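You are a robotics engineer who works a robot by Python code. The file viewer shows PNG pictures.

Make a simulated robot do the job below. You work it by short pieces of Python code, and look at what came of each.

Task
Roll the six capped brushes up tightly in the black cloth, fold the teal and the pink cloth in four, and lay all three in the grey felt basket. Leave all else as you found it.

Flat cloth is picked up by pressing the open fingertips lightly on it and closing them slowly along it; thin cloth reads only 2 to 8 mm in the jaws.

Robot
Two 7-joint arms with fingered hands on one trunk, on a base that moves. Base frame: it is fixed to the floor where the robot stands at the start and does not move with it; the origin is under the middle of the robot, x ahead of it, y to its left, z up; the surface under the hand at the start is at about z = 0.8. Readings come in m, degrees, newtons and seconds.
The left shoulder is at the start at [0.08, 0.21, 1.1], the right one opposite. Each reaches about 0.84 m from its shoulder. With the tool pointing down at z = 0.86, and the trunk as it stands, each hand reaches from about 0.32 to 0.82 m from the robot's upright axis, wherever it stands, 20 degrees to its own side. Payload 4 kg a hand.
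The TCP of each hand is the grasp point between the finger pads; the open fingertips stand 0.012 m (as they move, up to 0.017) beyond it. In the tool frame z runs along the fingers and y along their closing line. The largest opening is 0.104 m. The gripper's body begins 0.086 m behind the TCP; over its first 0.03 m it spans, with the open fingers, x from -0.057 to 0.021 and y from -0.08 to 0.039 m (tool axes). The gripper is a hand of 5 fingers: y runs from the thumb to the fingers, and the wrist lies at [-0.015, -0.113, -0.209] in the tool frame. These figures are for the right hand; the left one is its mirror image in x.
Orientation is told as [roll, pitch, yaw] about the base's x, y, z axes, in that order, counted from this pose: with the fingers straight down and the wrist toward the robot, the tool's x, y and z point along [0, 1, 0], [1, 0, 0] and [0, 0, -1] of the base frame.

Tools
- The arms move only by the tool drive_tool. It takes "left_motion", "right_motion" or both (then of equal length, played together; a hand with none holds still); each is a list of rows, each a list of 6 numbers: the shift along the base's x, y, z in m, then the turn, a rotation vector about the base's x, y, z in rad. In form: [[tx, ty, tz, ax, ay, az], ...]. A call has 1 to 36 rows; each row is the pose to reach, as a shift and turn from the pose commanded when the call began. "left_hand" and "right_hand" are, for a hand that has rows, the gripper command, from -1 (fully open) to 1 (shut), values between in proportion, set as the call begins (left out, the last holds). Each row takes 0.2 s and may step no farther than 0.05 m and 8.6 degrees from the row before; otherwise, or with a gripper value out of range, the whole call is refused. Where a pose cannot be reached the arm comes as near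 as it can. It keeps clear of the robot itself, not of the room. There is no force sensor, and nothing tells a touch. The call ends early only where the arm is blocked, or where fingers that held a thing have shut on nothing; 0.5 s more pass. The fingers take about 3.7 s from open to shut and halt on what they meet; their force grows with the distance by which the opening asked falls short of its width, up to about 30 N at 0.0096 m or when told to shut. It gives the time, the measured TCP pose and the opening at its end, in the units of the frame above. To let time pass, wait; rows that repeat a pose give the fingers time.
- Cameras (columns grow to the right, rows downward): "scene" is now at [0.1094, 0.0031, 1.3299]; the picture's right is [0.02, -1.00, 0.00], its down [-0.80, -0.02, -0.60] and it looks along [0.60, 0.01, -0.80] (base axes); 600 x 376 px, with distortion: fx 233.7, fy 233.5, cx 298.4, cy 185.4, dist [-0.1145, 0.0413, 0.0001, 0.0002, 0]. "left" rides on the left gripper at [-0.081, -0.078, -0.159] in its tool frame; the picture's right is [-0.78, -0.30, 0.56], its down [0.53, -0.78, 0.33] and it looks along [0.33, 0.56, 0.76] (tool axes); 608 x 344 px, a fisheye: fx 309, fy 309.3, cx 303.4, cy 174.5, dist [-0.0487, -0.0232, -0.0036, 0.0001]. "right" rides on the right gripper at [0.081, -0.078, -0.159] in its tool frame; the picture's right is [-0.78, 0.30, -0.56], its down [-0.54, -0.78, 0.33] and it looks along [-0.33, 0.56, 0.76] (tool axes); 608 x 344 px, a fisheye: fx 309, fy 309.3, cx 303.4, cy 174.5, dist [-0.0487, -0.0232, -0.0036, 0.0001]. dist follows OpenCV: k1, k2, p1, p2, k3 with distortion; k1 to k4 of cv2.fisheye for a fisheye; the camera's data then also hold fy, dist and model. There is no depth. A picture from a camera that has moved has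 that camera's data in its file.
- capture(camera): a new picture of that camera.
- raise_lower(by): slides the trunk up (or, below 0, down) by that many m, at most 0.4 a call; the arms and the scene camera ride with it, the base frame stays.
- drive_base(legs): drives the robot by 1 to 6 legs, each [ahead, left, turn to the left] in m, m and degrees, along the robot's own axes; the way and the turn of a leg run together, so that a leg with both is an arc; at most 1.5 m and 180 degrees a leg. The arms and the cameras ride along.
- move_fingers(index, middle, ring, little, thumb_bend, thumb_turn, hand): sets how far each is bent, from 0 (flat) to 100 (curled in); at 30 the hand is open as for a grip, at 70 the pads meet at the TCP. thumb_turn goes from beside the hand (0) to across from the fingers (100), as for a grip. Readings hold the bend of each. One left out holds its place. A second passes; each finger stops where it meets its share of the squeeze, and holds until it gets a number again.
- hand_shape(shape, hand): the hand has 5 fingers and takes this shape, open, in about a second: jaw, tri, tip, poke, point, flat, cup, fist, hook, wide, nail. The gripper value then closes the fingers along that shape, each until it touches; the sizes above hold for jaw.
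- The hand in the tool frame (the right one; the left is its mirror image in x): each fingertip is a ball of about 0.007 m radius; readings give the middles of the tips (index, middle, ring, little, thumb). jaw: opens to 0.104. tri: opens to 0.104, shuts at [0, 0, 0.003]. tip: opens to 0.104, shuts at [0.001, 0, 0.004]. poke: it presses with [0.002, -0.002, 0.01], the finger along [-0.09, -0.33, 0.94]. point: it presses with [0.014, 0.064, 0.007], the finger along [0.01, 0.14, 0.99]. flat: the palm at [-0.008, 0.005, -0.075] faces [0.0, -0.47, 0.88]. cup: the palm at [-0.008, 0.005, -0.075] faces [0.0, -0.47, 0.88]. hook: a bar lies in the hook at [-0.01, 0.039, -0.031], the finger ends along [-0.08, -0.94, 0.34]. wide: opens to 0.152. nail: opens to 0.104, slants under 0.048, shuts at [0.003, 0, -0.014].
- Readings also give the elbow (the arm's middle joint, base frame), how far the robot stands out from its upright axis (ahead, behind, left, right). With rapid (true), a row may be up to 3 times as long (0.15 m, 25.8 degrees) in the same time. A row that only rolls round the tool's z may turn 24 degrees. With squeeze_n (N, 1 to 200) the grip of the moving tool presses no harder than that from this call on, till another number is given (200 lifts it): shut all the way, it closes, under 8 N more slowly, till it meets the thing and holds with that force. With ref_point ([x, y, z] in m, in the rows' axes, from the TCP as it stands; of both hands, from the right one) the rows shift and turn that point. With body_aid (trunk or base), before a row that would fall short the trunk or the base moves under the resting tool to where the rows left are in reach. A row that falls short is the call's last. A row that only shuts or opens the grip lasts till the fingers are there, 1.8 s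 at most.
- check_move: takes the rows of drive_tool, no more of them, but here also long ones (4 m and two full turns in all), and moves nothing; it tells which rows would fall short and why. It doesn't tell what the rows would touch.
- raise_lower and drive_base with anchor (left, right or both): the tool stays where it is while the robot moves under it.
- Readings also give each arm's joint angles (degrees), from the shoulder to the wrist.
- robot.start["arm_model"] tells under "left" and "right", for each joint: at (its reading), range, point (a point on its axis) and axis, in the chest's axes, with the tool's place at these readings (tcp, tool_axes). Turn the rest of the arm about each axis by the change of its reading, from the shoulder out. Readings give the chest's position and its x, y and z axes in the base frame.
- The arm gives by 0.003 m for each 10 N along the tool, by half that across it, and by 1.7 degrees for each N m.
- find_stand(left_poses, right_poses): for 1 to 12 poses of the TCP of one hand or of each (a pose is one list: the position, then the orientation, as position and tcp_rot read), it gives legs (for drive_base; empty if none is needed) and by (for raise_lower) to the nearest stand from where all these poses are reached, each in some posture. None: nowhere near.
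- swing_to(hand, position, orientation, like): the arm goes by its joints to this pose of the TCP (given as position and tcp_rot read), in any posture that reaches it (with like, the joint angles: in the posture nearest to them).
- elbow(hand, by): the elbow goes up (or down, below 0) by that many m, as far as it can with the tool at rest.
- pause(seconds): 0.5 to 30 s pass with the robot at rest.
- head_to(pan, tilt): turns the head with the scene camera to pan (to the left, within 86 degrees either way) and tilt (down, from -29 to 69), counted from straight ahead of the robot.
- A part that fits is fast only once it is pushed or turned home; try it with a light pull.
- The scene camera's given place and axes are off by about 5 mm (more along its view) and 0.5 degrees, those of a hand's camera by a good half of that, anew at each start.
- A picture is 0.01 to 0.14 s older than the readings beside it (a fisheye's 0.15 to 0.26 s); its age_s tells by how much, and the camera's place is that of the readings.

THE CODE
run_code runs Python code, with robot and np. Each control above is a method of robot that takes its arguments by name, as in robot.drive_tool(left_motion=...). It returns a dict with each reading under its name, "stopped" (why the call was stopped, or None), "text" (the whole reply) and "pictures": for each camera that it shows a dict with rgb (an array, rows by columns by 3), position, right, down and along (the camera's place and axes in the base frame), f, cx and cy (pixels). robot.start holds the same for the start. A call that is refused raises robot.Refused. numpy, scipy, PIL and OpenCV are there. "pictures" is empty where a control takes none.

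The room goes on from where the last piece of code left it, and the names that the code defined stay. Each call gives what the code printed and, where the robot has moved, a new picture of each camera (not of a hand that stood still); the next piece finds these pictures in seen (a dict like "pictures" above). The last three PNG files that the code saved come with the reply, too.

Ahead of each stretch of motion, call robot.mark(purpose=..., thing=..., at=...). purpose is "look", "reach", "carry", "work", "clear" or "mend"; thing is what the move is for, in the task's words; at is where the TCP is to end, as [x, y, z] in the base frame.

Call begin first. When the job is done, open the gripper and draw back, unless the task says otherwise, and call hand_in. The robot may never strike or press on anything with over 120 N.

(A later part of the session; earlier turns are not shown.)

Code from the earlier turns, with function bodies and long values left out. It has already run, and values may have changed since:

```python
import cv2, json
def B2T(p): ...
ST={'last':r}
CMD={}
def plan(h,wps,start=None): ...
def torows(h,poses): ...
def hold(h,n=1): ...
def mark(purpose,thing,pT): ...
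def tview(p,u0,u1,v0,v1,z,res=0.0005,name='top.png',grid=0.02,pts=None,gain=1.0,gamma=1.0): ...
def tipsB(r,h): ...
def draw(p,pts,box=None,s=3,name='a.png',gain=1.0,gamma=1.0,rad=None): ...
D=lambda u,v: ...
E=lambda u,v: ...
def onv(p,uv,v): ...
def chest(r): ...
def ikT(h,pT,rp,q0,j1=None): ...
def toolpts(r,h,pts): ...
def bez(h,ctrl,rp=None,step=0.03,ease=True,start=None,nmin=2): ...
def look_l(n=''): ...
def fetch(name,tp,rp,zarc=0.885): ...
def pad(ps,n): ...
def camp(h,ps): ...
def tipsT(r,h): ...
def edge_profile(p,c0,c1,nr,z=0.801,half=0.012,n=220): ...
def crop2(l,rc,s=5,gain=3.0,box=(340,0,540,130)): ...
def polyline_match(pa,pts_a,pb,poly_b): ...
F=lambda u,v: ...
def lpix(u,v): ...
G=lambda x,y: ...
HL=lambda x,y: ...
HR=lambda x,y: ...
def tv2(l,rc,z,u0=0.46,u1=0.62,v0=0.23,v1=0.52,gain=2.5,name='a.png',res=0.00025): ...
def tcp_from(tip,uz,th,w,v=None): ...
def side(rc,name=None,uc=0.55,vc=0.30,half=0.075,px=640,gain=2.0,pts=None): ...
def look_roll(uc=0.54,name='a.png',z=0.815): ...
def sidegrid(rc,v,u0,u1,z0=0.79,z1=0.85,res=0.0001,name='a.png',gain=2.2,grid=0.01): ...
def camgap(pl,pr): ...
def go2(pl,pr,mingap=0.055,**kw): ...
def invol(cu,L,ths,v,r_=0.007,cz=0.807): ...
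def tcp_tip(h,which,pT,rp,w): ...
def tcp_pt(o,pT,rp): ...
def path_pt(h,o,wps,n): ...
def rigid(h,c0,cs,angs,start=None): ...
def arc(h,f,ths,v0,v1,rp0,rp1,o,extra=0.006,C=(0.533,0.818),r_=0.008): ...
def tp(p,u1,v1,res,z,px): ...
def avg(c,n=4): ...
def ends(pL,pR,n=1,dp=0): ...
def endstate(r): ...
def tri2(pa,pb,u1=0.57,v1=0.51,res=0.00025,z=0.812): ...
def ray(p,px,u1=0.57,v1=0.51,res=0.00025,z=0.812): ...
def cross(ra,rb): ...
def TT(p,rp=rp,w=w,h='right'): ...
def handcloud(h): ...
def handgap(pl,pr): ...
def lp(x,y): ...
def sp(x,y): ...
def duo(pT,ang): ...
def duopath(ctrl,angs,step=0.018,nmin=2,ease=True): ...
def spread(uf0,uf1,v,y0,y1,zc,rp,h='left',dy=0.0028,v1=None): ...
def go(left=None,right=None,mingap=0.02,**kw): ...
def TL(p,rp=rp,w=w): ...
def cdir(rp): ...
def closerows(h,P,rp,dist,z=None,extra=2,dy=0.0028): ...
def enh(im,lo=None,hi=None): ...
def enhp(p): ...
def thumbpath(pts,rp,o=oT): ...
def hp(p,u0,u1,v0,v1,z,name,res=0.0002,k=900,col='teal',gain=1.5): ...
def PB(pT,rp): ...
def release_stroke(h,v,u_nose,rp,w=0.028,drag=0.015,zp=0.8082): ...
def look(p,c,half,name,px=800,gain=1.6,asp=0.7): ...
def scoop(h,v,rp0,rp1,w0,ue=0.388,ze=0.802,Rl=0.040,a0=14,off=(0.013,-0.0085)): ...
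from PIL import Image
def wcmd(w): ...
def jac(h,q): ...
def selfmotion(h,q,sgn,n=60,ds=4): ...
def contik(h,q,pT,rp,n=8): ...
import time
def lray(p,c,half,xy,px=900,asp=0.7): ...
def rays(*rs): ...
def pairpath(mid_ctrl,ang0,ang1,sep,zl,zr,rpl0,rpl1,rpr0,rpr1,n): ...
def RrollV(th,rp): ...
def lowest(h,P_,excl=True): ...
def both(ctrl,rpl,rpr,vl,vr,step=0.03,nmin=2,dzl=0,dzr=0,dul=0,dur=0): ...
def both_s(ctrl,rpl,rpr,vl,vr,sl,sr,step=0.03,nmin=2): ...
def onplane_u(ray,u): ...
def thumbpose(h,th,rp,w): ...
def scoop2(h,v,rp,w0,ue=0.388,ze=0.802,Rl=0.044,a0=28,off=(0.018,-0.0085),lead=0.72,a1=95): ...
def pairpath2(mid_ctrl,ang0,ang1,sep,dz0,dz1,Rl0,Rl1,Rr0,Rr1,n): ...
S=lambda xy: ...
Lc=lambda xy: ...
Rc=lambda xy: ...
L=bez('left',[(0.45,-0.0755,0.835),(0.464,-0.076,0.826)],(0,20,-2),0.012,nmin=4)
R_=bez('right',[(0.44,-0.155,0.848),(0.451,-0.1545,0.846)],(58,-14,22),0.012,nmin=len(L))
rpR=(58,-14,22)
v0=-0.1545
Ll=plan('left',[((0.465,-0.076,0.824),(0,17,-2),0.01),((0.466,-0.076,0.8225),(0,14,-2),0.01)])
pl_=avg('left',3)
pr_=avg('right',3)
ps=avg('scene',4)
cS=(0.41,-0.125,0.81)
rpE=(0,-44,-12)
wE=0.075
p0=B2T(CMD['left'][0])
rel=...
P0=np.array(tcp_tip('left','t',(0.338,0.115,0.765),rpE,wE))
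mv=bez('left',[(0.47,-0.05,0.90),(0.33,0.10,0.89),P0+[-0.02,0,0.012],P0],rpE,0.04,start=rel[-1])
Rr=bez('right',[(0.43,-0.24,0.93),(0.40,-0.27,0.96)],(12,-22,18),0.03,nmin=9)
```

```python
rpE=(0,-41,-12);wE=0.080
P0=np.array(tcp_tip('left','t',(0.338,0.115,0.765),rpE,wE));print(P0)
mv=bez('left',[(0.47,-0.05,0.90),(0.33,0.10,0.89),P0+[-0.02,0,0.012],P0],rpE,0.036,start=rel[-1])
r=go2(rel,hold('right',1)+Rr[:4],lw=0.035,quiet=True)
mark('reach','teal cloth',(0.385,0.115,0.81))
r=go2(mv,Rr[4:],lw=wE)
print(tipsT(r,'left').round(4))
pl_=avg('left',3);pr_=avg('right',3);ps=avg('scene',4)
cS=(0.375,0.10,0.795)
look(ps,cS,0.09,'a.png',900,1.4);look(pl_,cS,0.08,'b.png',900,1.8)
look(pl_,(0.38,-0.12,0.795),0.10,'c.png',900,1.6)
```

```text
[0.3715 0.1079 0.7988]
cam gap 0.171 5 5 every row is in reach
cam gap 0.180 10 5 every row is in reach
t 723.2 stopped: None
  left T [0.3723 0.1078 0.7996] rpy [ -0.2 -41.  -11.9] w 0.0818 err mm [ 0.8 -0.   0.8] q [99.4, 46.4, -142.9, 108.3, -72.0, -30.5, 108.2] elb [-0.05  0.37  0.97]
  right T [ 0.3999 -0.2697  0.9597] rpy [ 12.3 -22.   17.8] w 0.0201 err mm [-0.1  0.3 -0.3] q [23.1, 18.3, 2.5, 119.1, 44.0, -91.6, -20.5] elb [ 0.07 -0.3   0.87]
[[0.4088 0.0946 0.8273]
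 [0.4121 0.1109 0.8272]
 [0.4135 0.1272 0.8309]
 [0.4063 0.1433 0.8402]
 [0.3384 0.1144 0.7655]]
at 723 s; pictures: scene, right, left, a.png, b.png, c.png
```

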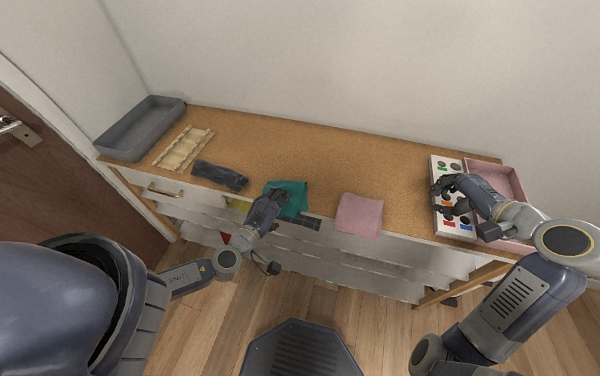

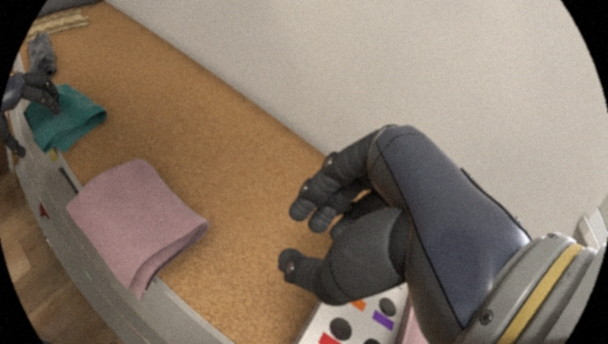

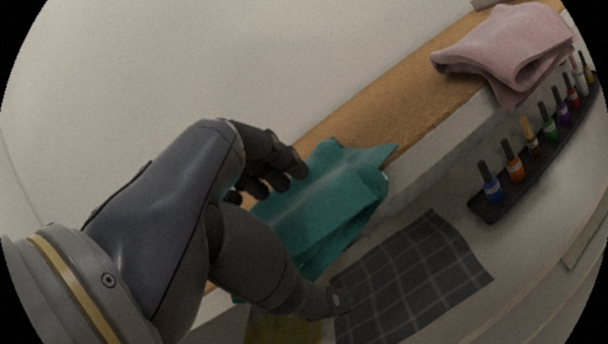

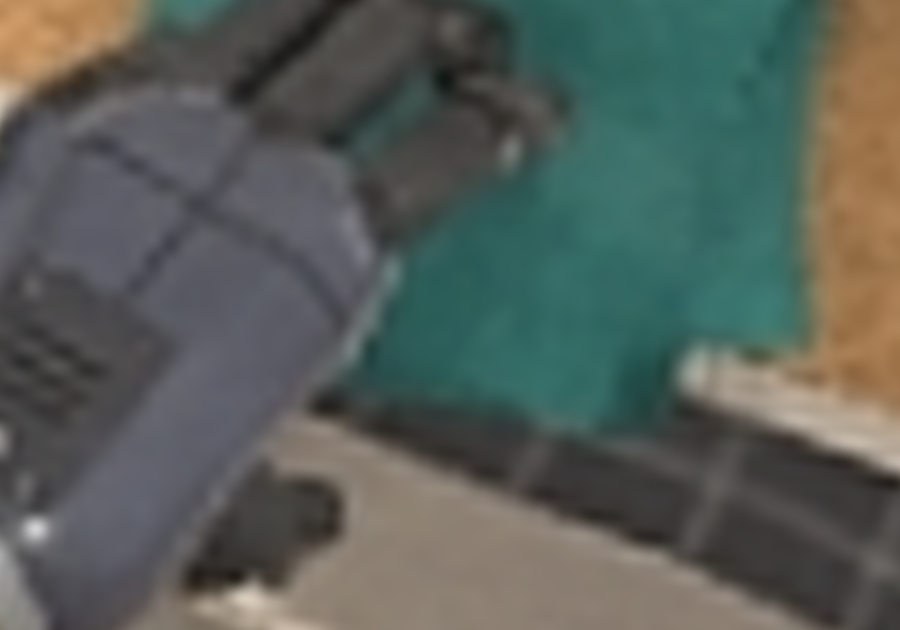

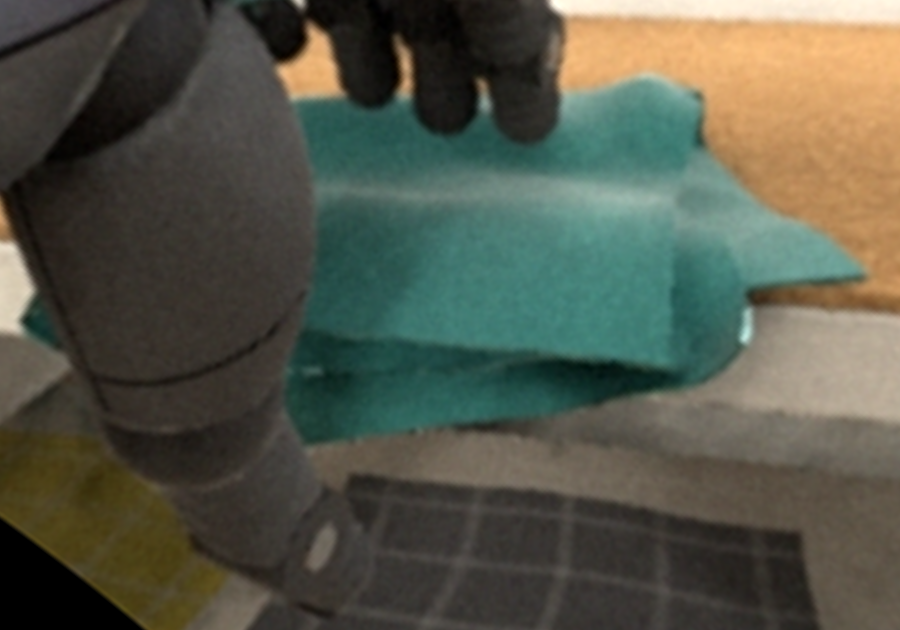

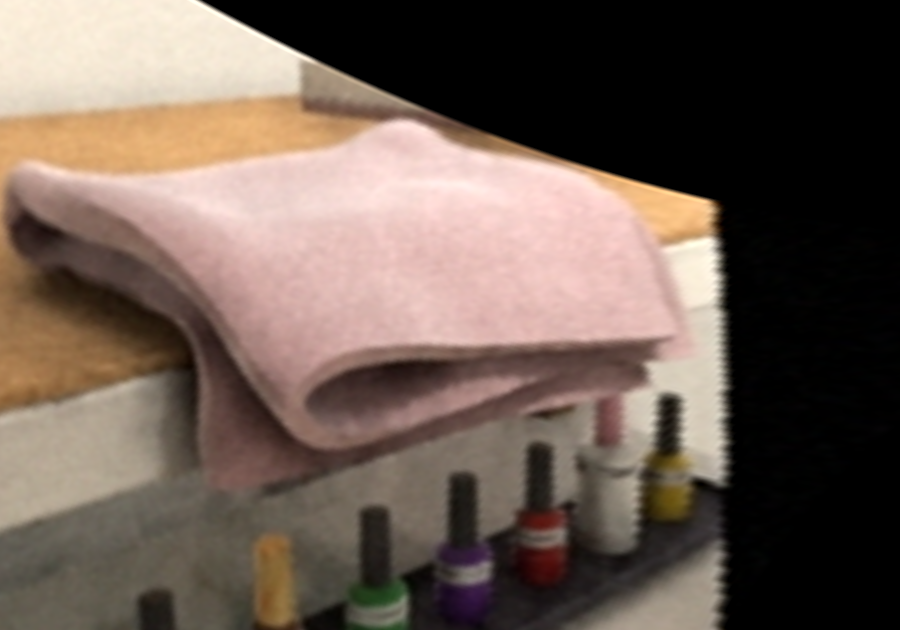

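```python
Lc=lambda xy:lray(pl_,cS,0.08,xy)
print(B2T(pl_['position']))
for nm,xy in (('low edge',(350,437)),('top edge',(350,335)),('outer edge',(750,290))):
    print(nm,[onplane_u(Lc(xy),u).tolist() for u in (0.35,0.36,0.37,0.38)])
a0=look(pr_,(0.41,-0.12,0.81),0.09,'a.png',800,1.5)
time.sleep(2.0)
pr2=avg('right',3)
a1=look(pr2,(0.41,-0.12,0.81),0.09,'b.png',800,1.5)
def pinkmask(im):
    f=im.astype(float);return ((f[...,2]>f[...,1]*0.97)&(f[...,0]>f[...,1]*1.12))
for a in (a0,a1):
    m=pinkmask(cv2.GaussianBlur(a,(0,0),2));ys,xs=np.nonzero(m);print(m.sum(),xs.mean().round(2),ys.mean().round(2))
```

```text
[0.1993 0.0631 0.8671]
low edge [[0.35, 0.1114, 0.7823], [0.36, 0.1146, 0.7767], [0.37, 0.1178, 0.771], [0.38, 0.121, 0.7654]]
top edge [[0.35, 0.1107, 0.8005], [0.36, 0.1139, 0.796], [0.37, 0.117, 0.7916], [0.38, 0.1202, 0.7872]]
outer edge [[0.35, 0.051, 0.8126], [0.36, 0.0502, 0.809], [0.37, 0.0494, 0.8054], [0.38, 0.0486, 0.8018]]
246886 391.27 295.25
246220 390.74 295.89
at 723 s; pictures: a.png, b.png
```

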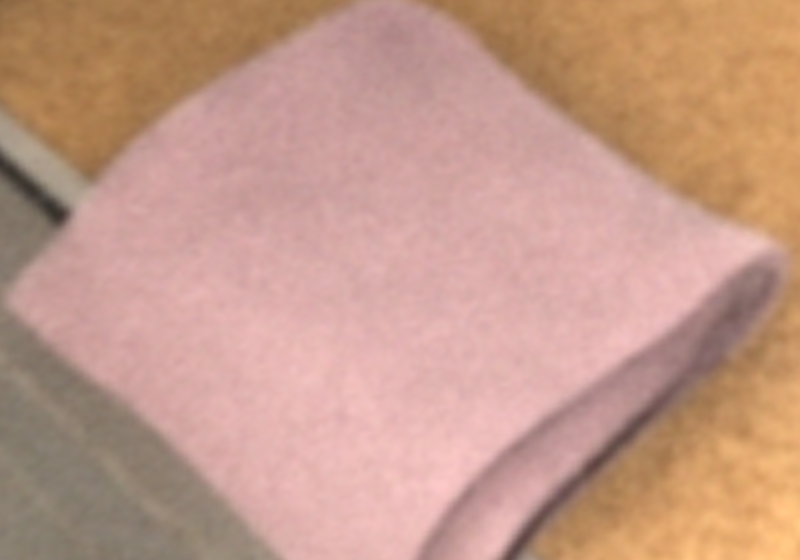

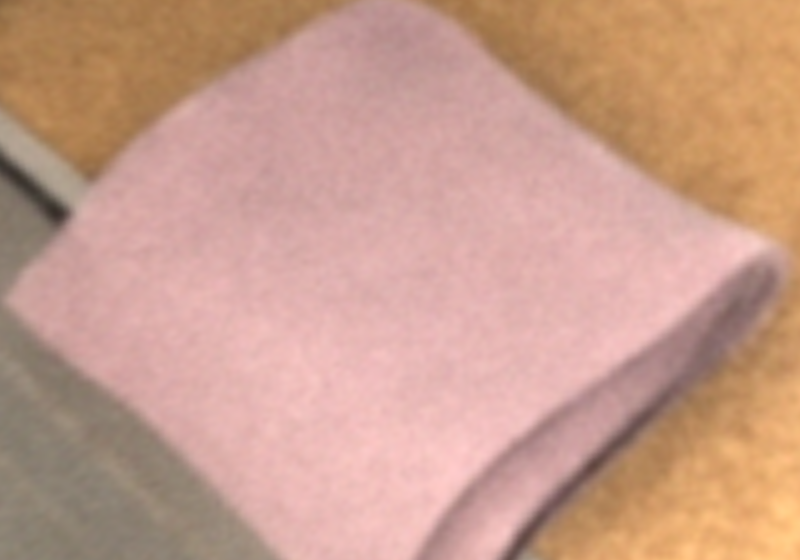

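```python
wE=0.092;vE=0.116
pre=[thumbpose('left',t,rpE,w) for t,w in (((0.341,vE,0.760),0.086),((0.350,vE,0.757),0.092),((0.367,vE,0.756),0.092),((0.380,vE,0.757),0.092),((0.385,vE,0.759),0.092))]
r=go(left=pre,lw=wE)
print(tipsT(r,'left').round(4))
pl_=avg('left',3)
look(pl_,(0.38,0.10,0.785),0.06,'a.png',900,2.0)
```

```text
t 724.6 stopped: None
  left T [0.4234 0.1083 0.7975] rpy [ -0.2 -41.  -11.8] w 0.0942 err mm [0.4 0.3 0.8] q [86.4, 45.1, -130.7, 101.8, -63.3, -29.4, 105.6] elb [-0.    0.37  0.96]
[[0.4642 0.0935 0.8292]
 [0.4672 0.1103 0.8293]
 [0.4685 0.1276 0.8327]
 [0.4604 0.1433 0.8451]
 [0.3848 0.1163 0.7596]]
at 725 s; pictures: scene, left, a.png
```

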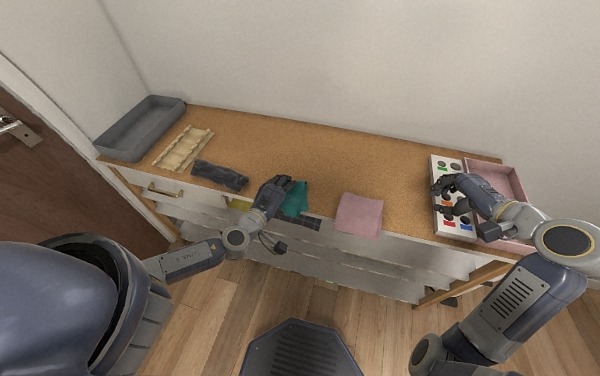

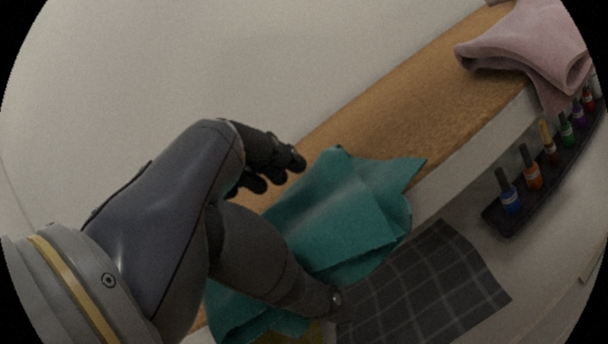

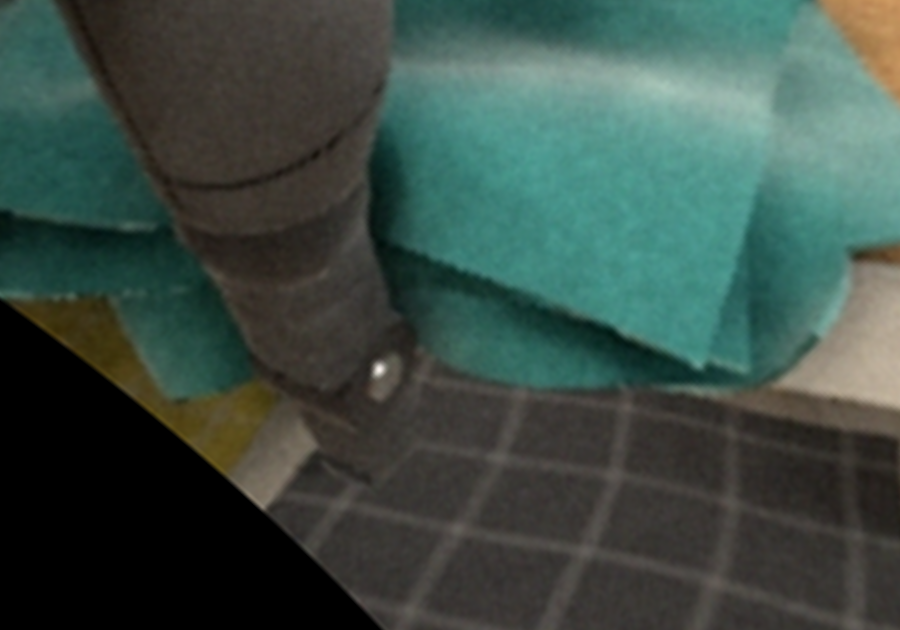

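```python
c2=(0.38,0.14,0.785)
look(pl_,c2,0.07,'a.png',900,2.2)
Lc=lambda xy:lray(pl_,(0.38,0.10,0.785),0.06,xy)
print(B2T(pl_['position']))
for nm,xy in (('bottom crease end',(175,400)),('its upper part',(110,295)),('top outer corner',(703,368)),('top inner corner',(750,375)),('bot inner corner',(825,338))):
    print(nm,[onplane_u(Lc(xy),u).tolist() for u in (0.35,0.36,0.37,0.38)])
pr_=avg('right',4);ps=avg('scene',4)
look(pr_,(0.39,0.11,0.795),0.09,'b.png',900,1.8)
a2=look(pr_,(0.41,-0.12,0.81),0.09,None,800,1.5);m=pinkmask(cv2.GaussianBlur(a2,(0,0),2));ys,xs=np.nonzero(m);print(m.sum(),xs.mean().round(2),ys.mean().round(2))
```

```text
[0.2505 0.0635 0.8654]
bottom crease end [[0.35, 0.1248, 0.7866], [0.36, 0.131, 0.7787], [0.37, 0.1371, 0.7708], [0.38, 0.1433, 0.7629]]
its upper part [[0.35, 0.1311, 0.7998], [0.36, 0.1379, 0.7932], [0.37, 0.1447, 0.7866], [0.38, 0.1515, 0.78]]
top outer corner [[0.35, 0.0657, 0.8017], [0.36, 0.0659, 0.7953], [0.37, 0.0661, 0.7889], [0.38, 0.0663, 0.7825]]
top inner corner [[0.35, 0.0611, 0.8017], [0.36, 0.0609, 0.7953], [0.37, 0.0607, 0.7889], [0.38, 0.0604, 0.7825]]
bot inner corner [[0.35, 0.0549, 0.807], [0.36, 0.0541, 0.8011], [0.37, 0.0532, 0.7952], [0.38, 0.0524, 0.7894]]
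248570 385.95 293.72
at 725 s; pictures: a.png, b.png
```

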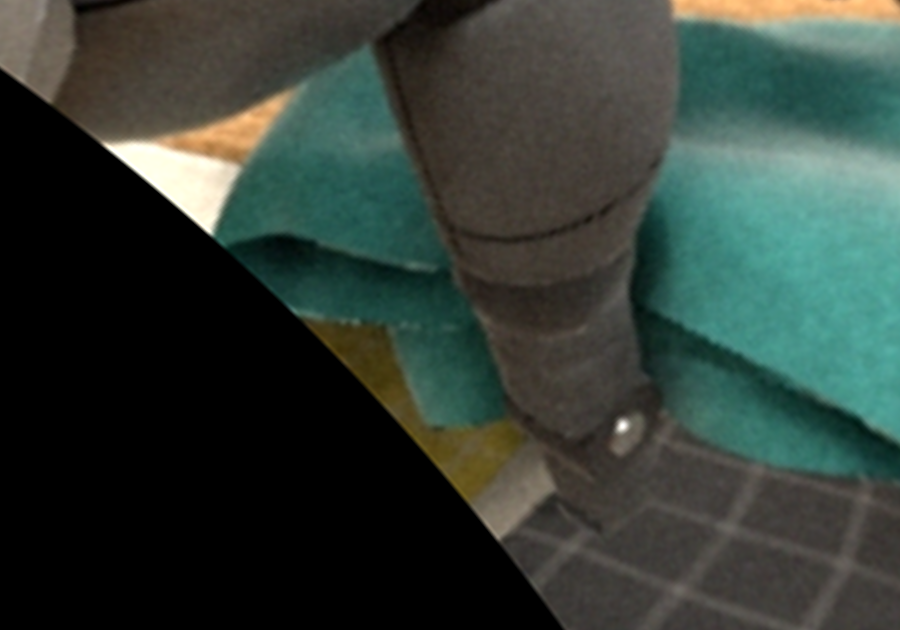

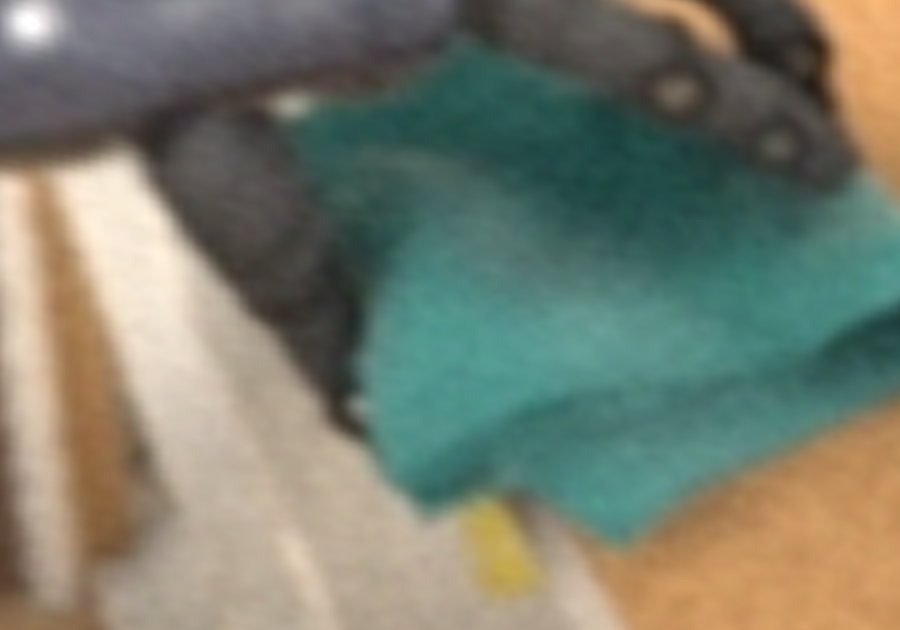

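```python
A1=look(pr2,(0.41,-0.12,0.81),0.14,None,900,1.5);A2=look(pr_,(0.41,-0.12,0.81),0.14,None,900,1.5)
g1=cv2.cvtColor(A1,cv2.COLOR_RGB2GRAY).astype(np.float32);g2=cv2.cvtColor(A2,cv2.COLOR_RGB2GRAY).astype(np.float32)
for nm,(x0,y0,x1,y1) in (('cork',(600,20,880,200)),('cork2',(650,480,890,620)),('far left corner',(380,60,520,180)),('near left corner',(150,250,260,370)),('loop',(620,230,750,380))):
    w=cv2.createHanningWindow((x1-x0,y1-y0),cv2.CV_32F)
    a=cv2.GaussianBlur(g1[y0:y1,x0:x1],(0,0),2);b=cv2.GaussianBlur(g2[y0:y1,x0:x1],(0,0),2)
    M=np.eye(2,3,dtype=np.float32)
    try:
        _,M=cv2.findTransformECC(a,b,M,cv2.MOTION_TRANSLATION);print(nm,(M[:,2]*0.31).round(2),'mm')
    except Exception as e: print(nm,'fail')
Image.fromarray(np.dstack([g1,g2,g2]).astype(np.uint8)).save('a.png')
```

```text
cork [-0.82 -0.23] mm
cork2 [-0.91 -0.45] mm
far left corner [-0.81 -0.23] mm
near left corner [-0.8  -0.44] mm
loop [-0.85 -0.69] mm
at 725 s; pictures: a.png
```

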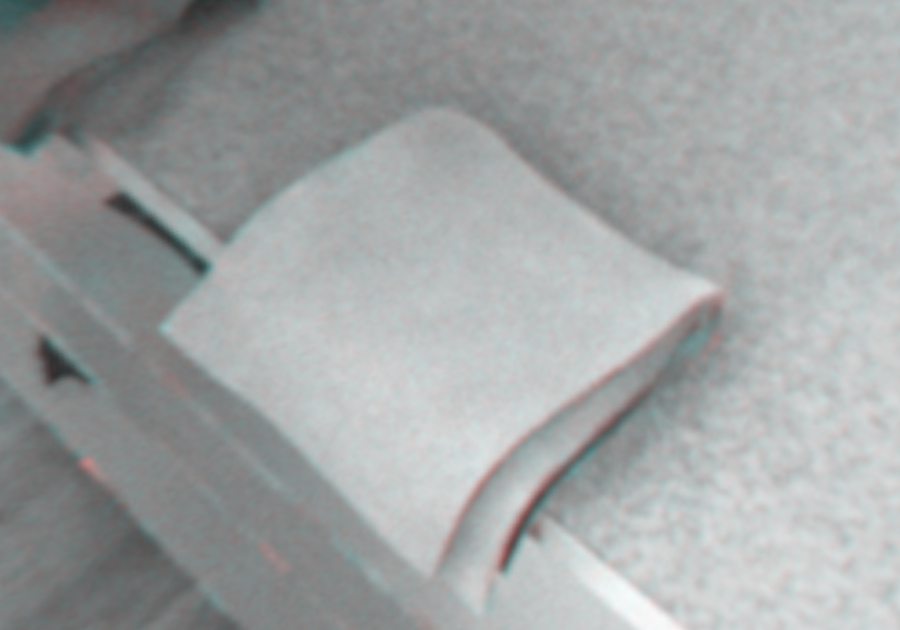

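```python
mark('mend','teal cloth',(0.363,0.075,0.806))
pts=[(0.368,0.112,0.758),(0.353,0.100,0.760),(0.350,0.086,0.763),(0.357,0.077,0.766),(0.364,0.076,0.769),(0.365,0.076,0.773),(0.364,0.076,0.777),(0.363,0.076,0.781),(0.362,0.076,0.785),(0.361,0.076,0.789),(0.360,0.076,0.793),(0.359,0.076,0.797)]+[(0.359,0.076,0.800)]*6
rows=[thumbpose('left',t,rpE,max(0,0.094-0.0056*(i+1))) for i,t in enumerate(pts)]
print(robot.check_move(left_motion=torows('left',rows))['text'].split('\n')[0])
r=go(left=rows,lw=0,squeeze_n=18)
print(tipsT(r,'left').round(4))
pl_=avg('left',3);pr_=avg('right',3)
look(pl_,(0.375,0.075,0.80),0.05,'a.png',900,2.0)
look(pr_,(0.39,0.08,0.80),0.08,'b.png',900,1.8)
```

```text
every row is in reach
t 728.6 stopped: None
  left T [0.3628 0.0753 0.8084] rpy [ -0.2 -41.  -11.8] w 0.0 err mm [-0.2  0.2  0.9] q [90.0, 47.1, -145.0, 111.2, -66.2, -42.0, 104.4] elb [-0.01  0.38  0.97]
[[0.3669 0.0679 0.8075]
 [0.369  0.085  0.8045]
 [0.368  0.1016 0.8073]
 [0.3949 0.112  0.846 ]
 [0.3584 0.0764 0.7996]]
at 729 s; pictures: scene, left, a.png, b.png
```

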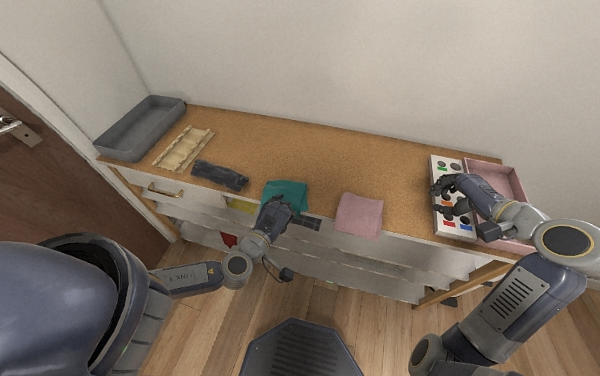

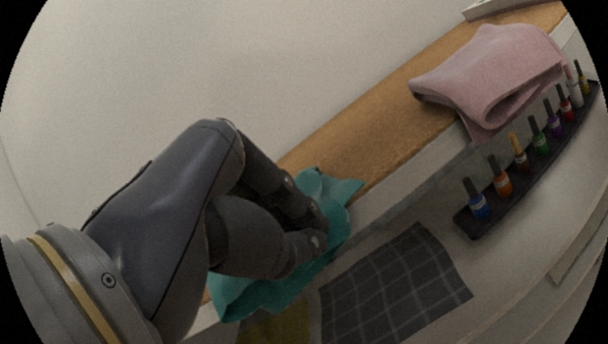

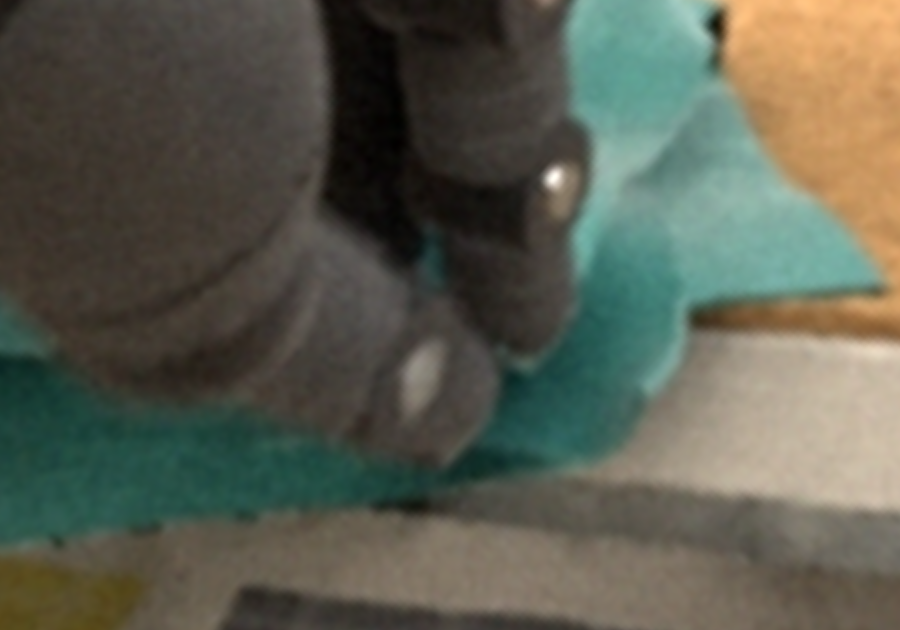

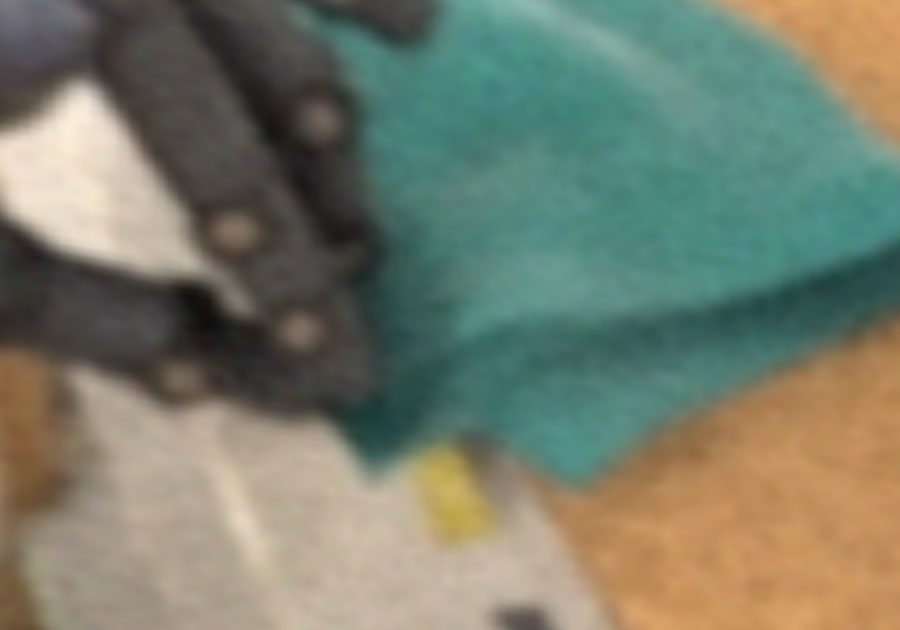

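```python
pr_=avg('right',8);ps=avg('scene',6);pl_=avg('left',6)
look(pr_,(0.44,0.07,0.81),0.07,'a.png',900,1.9)
tview(ps,0.32,0.52,-0.02,0.26,0.806,0.0004,'b.png',0.02,gain=1.4)
look(pl_,(0.385,0.11,0.79),0.08,'c.png',900,2.2)
```

```text
at 729 s; pictures: a.png, b.png, c.png
```

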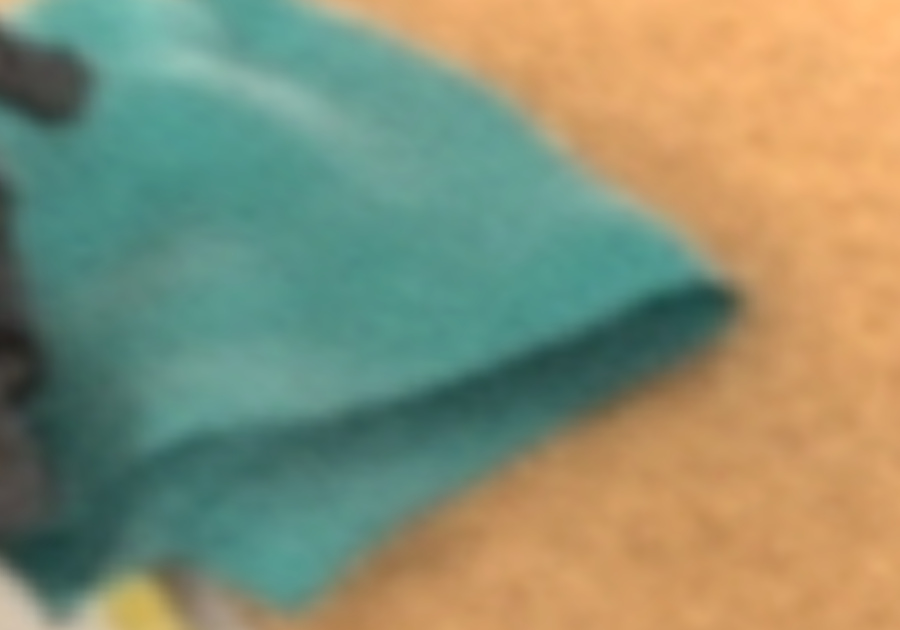

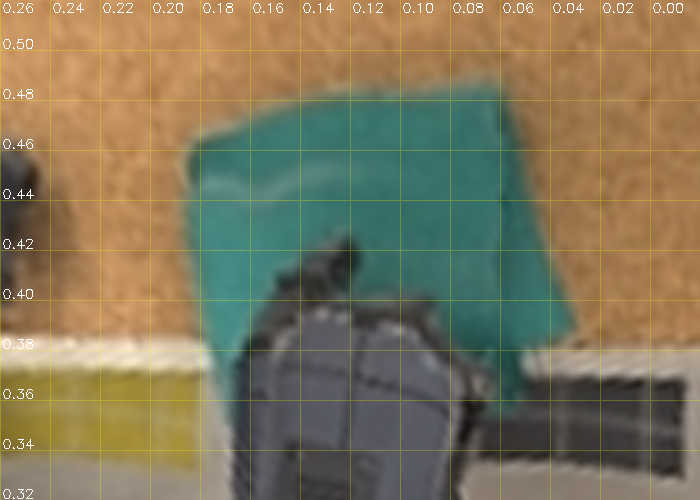

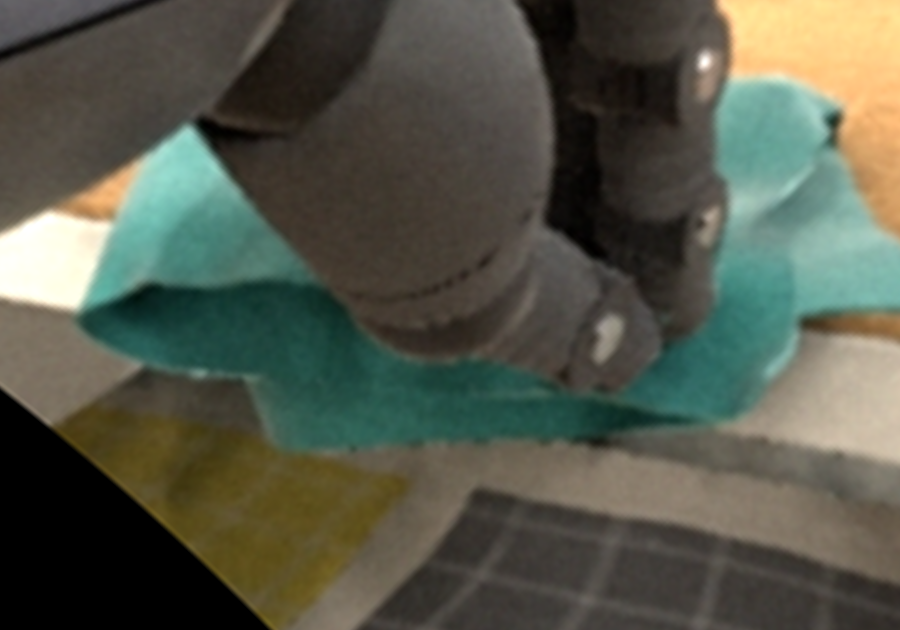

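```python
p0=B2T(CMD['left'][0])
r=go(left=plan('left',[(p0+[0.001,-0.004,0.006],rpE,0.01),(p0+[0.003,-0.013,0.012],rpE,0.012)]))
pl2=avg('left',5);pr_=avg('right',5)
look(pl2,(0.385,0.11,0.79),0.08,'c.png',900,2.2)
look(pr_,(0.39,0.08,0.80),0.08,'b.png',900,1.8)
```

```text
t 730.0 stopped: None
  left T [0.3664 0.0619 0.8202] rpy [ -0.2 -41.  -11.8] w 0.0 err mm [ 0.4 -0.3  0.7] q [87.9, 45.4, -143.1, 112.9, -61.7, -43.5, 98.9] elb [-0.    0.37  0.96]
at 730 s; pictures: scene, left, c.png, b.png
```

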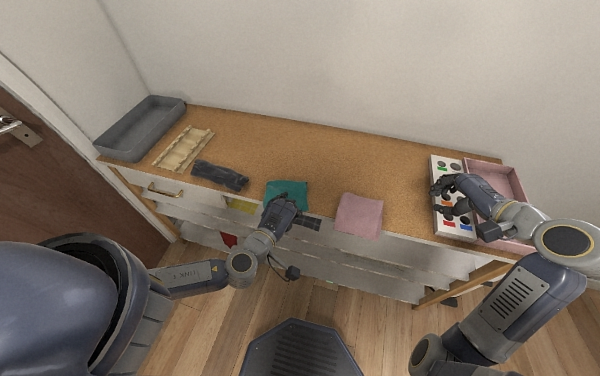

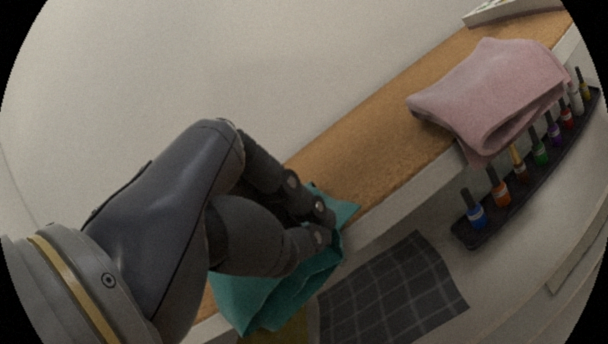

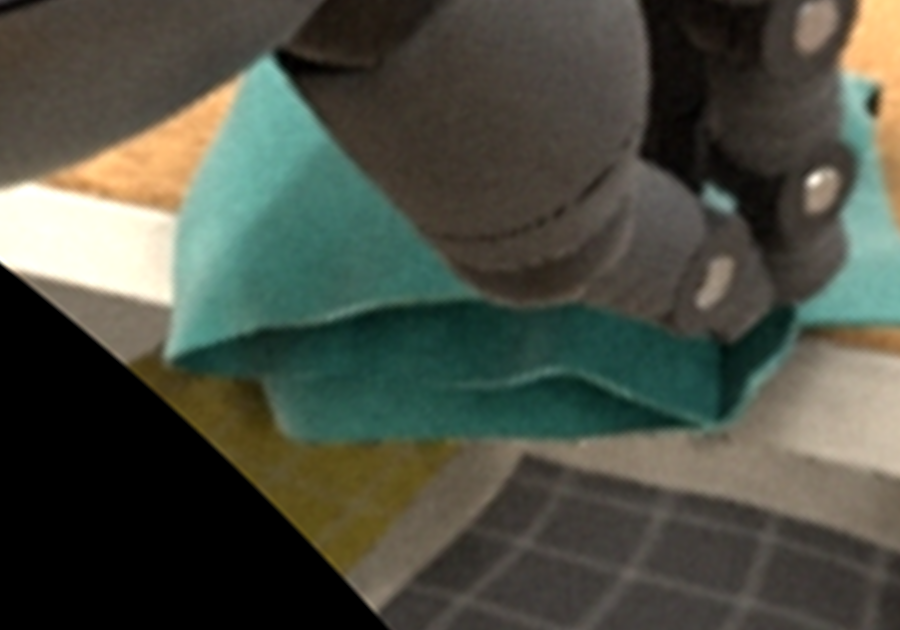

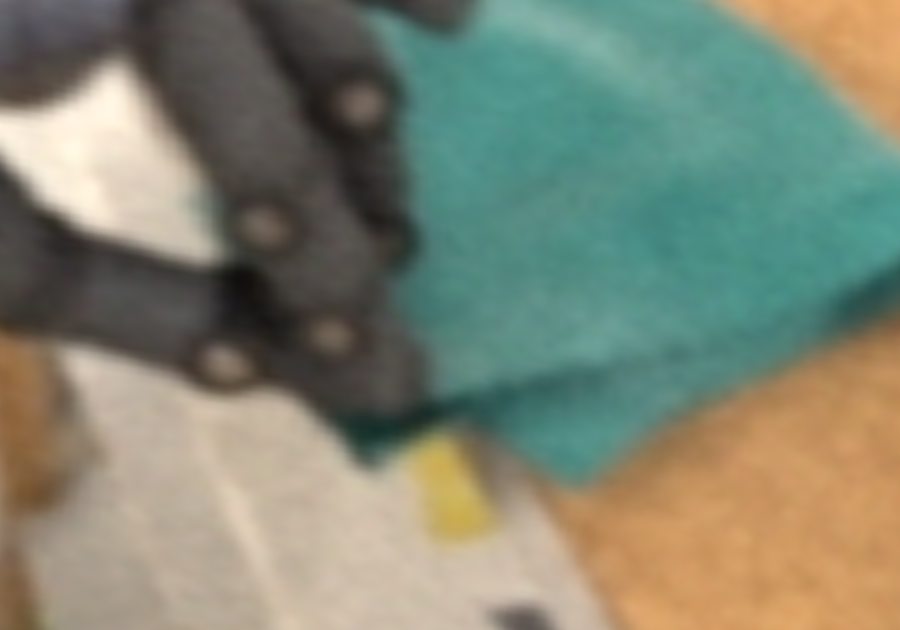

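```python
Lc=lambda xy:lray(pl2,(0.385,0.11,0.79),0.08,xy)
for nm,xy in (('top crease end',(170,358)),('bottom crease end',(290,437))):
    print(nm,[onplane_u(Lc(xy),u).tolist() for u in (0.35,0.36,0.37,0.38)])
r=go(left=bez('left',[(0.370,0.052,0.823),(0.381,0.042,0.821)],rpE,0.01,nmin=3))
print(tipsT(r,'left').round(4))
pl2=avg('left',5);pr_=avg('right',5);ps=avg('scene',5)
look(pl2,(0.385,0.10,0.79),0.08,'c.png',900,2.2)
look(pr_,(0.39,0.08,0.80),0.08,'b.png',900,1.8)
tview(ps,0.32,0.52,-0.02,0.26,0.806,0.0004,'a.png',0.02,gain=1.4)
Lc=lambda xy:lray(pl2,(0.385,0.10,0.79),0.08,xy)
```

```text
top crease end [[0.35, 0.1449, 0.7895], [0.36, 0.153, 0.7832], [0.37, 0.1612, 0.7769], [0.38, 0.1693, 0.7706]]
bottom crease end [[0.35, 0.1219, 0.7801], [0.36, 0.1286, 0.7732], [0.37, 0.1353, 0.7663], [0.38, 0.142, 0.7594]]
t 731.3 stopped: None
  left T [0.3812 0.0415 0.8213] rpy [ -0.2 -41.  -11.8] w 0.0 err mm [ 0.2 -0.5  0.3] q [83.5, 41.0, -138.6, 110.9, -58.0, -44.1, 93.7] elb [0.01 0.36 0.94]
[[0.3833 0.0294 0.8192]
 [0.3837 0.0522 0.8181]
 [0.3864 0.0678 0.8202]
 [0.4123 0.079  0.8581]
 [0.3799 0.039  0.8163]]
at 731 s; pictures: scene, left, c.png, b.png, a.png
```

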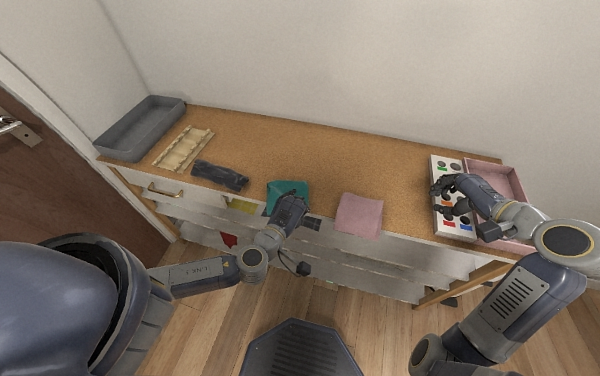

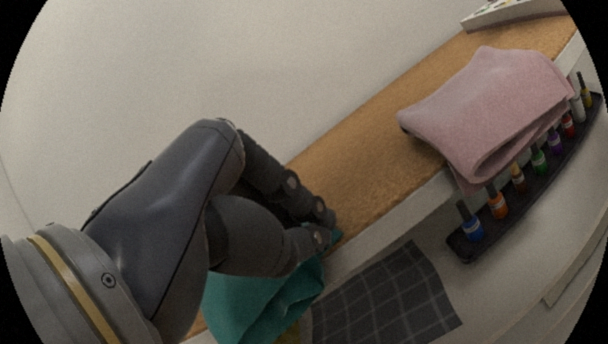

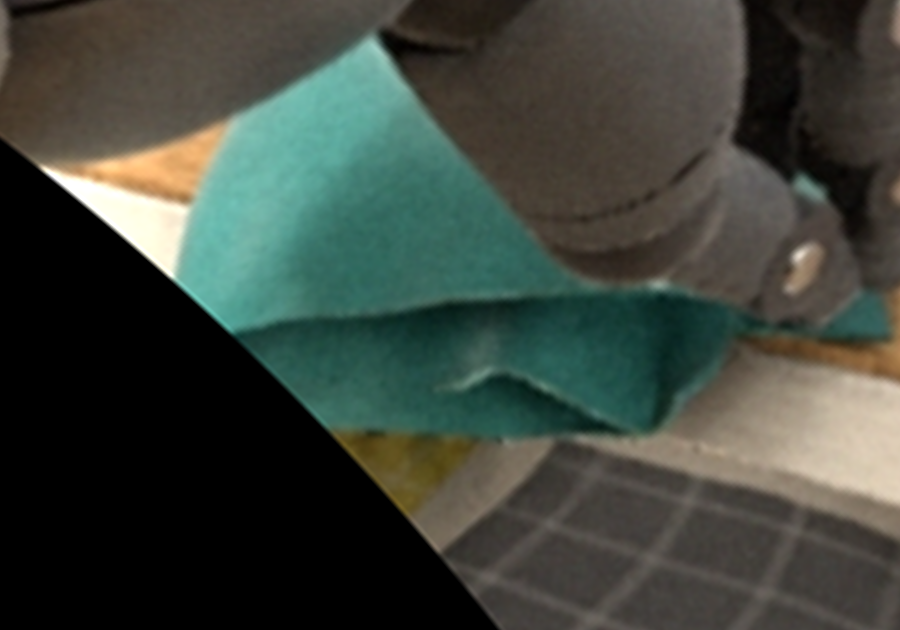

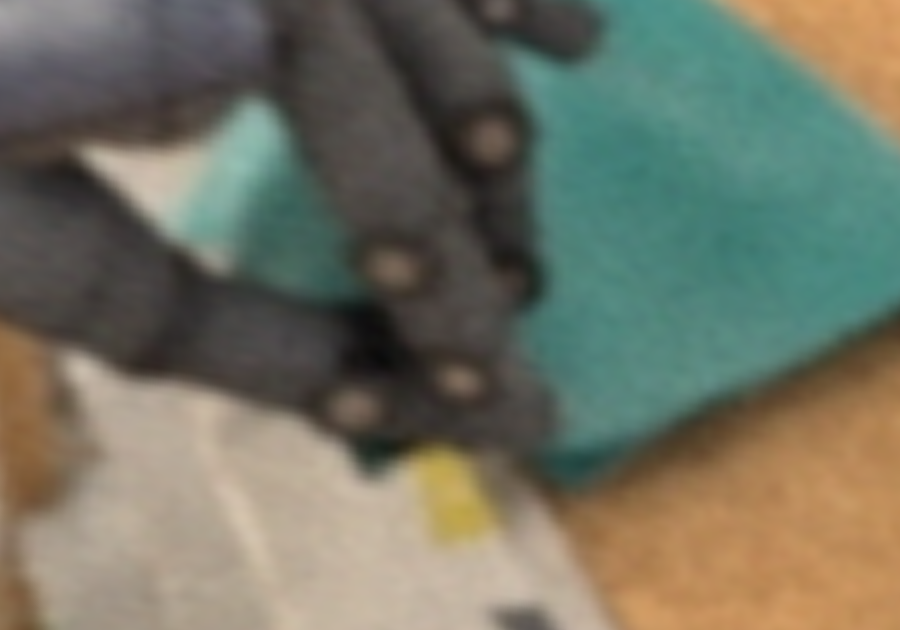

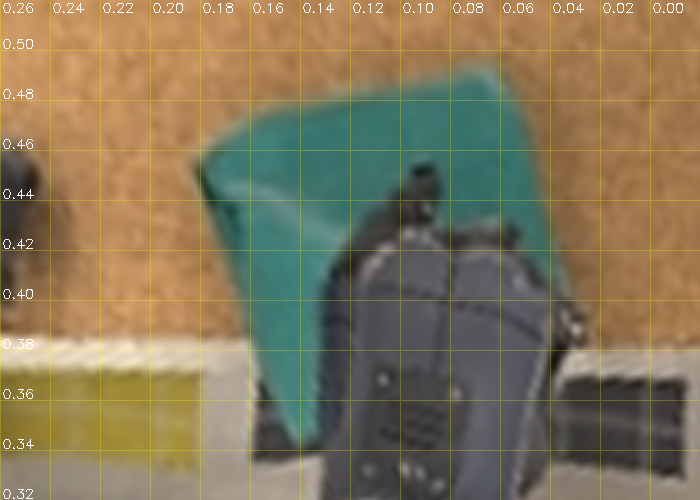

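```python
def lerp_pts(keys,n):
    K=np.array(keys,float);t=K[:,0];return np.array([[np.interp(i,t,K[:,j]) for j in range(1,K.shape[1])] for i in range(1,n+1)])
keys=[(0,0.3795,0.040,0.815,-12),(2,0.377,0.040,0.813,-12),(4,0.366,0.040,0.809,-11),(6,0.350,0.045,0.803,-7),(9,0.337,0.068,0.787,2),(12,0.335,0.088,0.770,10),(14,0.342,0.093,0.759,13),(15,0.355,0.095,0.755,13),(16,0.369,0.097,0.754,13),(17,0.380,0.099,0.755,13)]
Q=lerp_pts(keys,17);wE=0.094
rows=[thumbpose('left',q[:3],(0,-41,q[3]),min(wE,0.0056*(i+1))) for i,q in enumerate(Q)]
for i,(p,R) in enumerate(rows): print(Q[i,:3].round(3),B2T(p+R@np.array((0,min(wE,0.0056*(i+1))/2+0.0075,0.004))).round(3))
print(robot.check_move(left_motion=torows('left',rows))['text'].split('\n')[0],handgap(rows,[CMD['right']]).min())
r=ST['last'];cp=np.array(r['chest position']);cR=np.array(r['chest axes']).T
q=np.array(r['left_joint angles'],float)
print(contik('left',q,B2T(rows[-1][0]),(0,-41,13),20).round(0))
```

```text
[0.378 0.04  0.814] [0.394 0.037 0.827]
[0.377 0.04  0.813] [0.397 0.036 0.83 ]
[0.372 0.04  0.811] [0.396 0.035 0.831]
[0.366 0.04  0.809] [0.395 0.034 0.833]
[0.358 0.042 0.806] [0.391 0.037 0.834]
[0.35  0.045 0.803] [0.387 0.04  0.834]
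[0.346 0.053 0.798] [0.388 0.05  0.833]
[0.341 0.06  0.792] [0.387 0.06  0.831]
[0.337 0.068 0.787] [0.387 0.07  0.829]
[0.336 0.075 0.781] [0.391 0.079 0.827]
[0.336 0.081 0.776] [0.394 0.089 0.825]
[0.335 0.088 0.77 ] [0.397 0.099 0.824]
[0.338 0.09  0.764] [0.404 0.104 0.822]
[0.342 0.093 0.759] [0.412 0.109 0.82 ]
[0.355 0.095 0.755] [0.429 0.112 0.82 ]
[0.369 0.097 0.754] [0.447 0.115 0.822]
[0.38  0.099 0.755] [0.461 0.118 0.826]
every row is in reach 0.26623211125712776
[  86.   26. -132.  100.  -61.  -59.   92.]
at 731 s; pictures: scene
```

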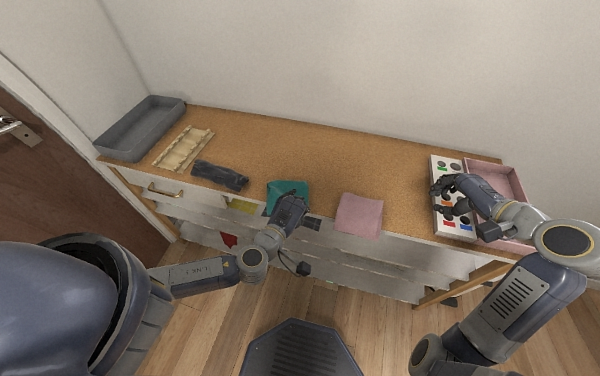

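```python
keys=[(0,0.3795,0.040,0.815,-12),(2,0.377,0.040,0.813,-12),(4,0.366,0.040,0.809,-11),(6,0.350,0.045,0.803,-7),(9,0.337,0.066,0.788,2),(12,0.333,0.085,0.774,10),(14,0.336,0.091,0.766,13),(16,0.343,0.093,0.759,13),(17,0.355,0.095,0.756,13)]
Q=lerp_pts(keys,17);wE=0.096;rpE=(0,-41,13)
rows=[thumbpose('left',q[:3],(0,-41,q[3]),min(wE,0.0056*(i+1))) for i,q in enumerate(Q)]
mark('reach','teal cloth',(0.382,0.10,0.812))
r=go(left=rows,lw=wE)
print(tipsT(r,'left').round(4))
pl2=avg('left',5);pr_=avg('right',5);ps=avg('scene',5)
look(pl2,(0.38,0.085,0.785),0.07,'c.png',900,2.2)
look(pr_,(0.39,0.08,0.80),0.08,'b.png',900,1.8)
tview(ps,0.32,0.52,-0.02,0.26,0.806,0.0004,'a.png',0.02,gain=1.4)
Lc=lambda xy:lray(pl2,(0.38,0.085,0.785),0.07,xy)
```

```text
t 735.1 stopped: None
  left T [0.3944 0.1038 0.7952] rpy [ -0.2 -40.8  13.2] w 0.0947 err mm [ 0.4 -0.2  0.5] q [81.3, 32.0, -137.3, 103.7, -59.6, -67.8, 96.4] elb [0.01 0.32 0.92]
[[0.436  0.1072 0.8251]
 [0.435  0.1246 0.8286]
 [0.4292 0.1405 0.8302]
 [0.4134 0.1524 0.8451]
 [0.3542 0.0942 0.7571]]
at 735 s; pictures: scene, left, c.png, b.png, a.png
```

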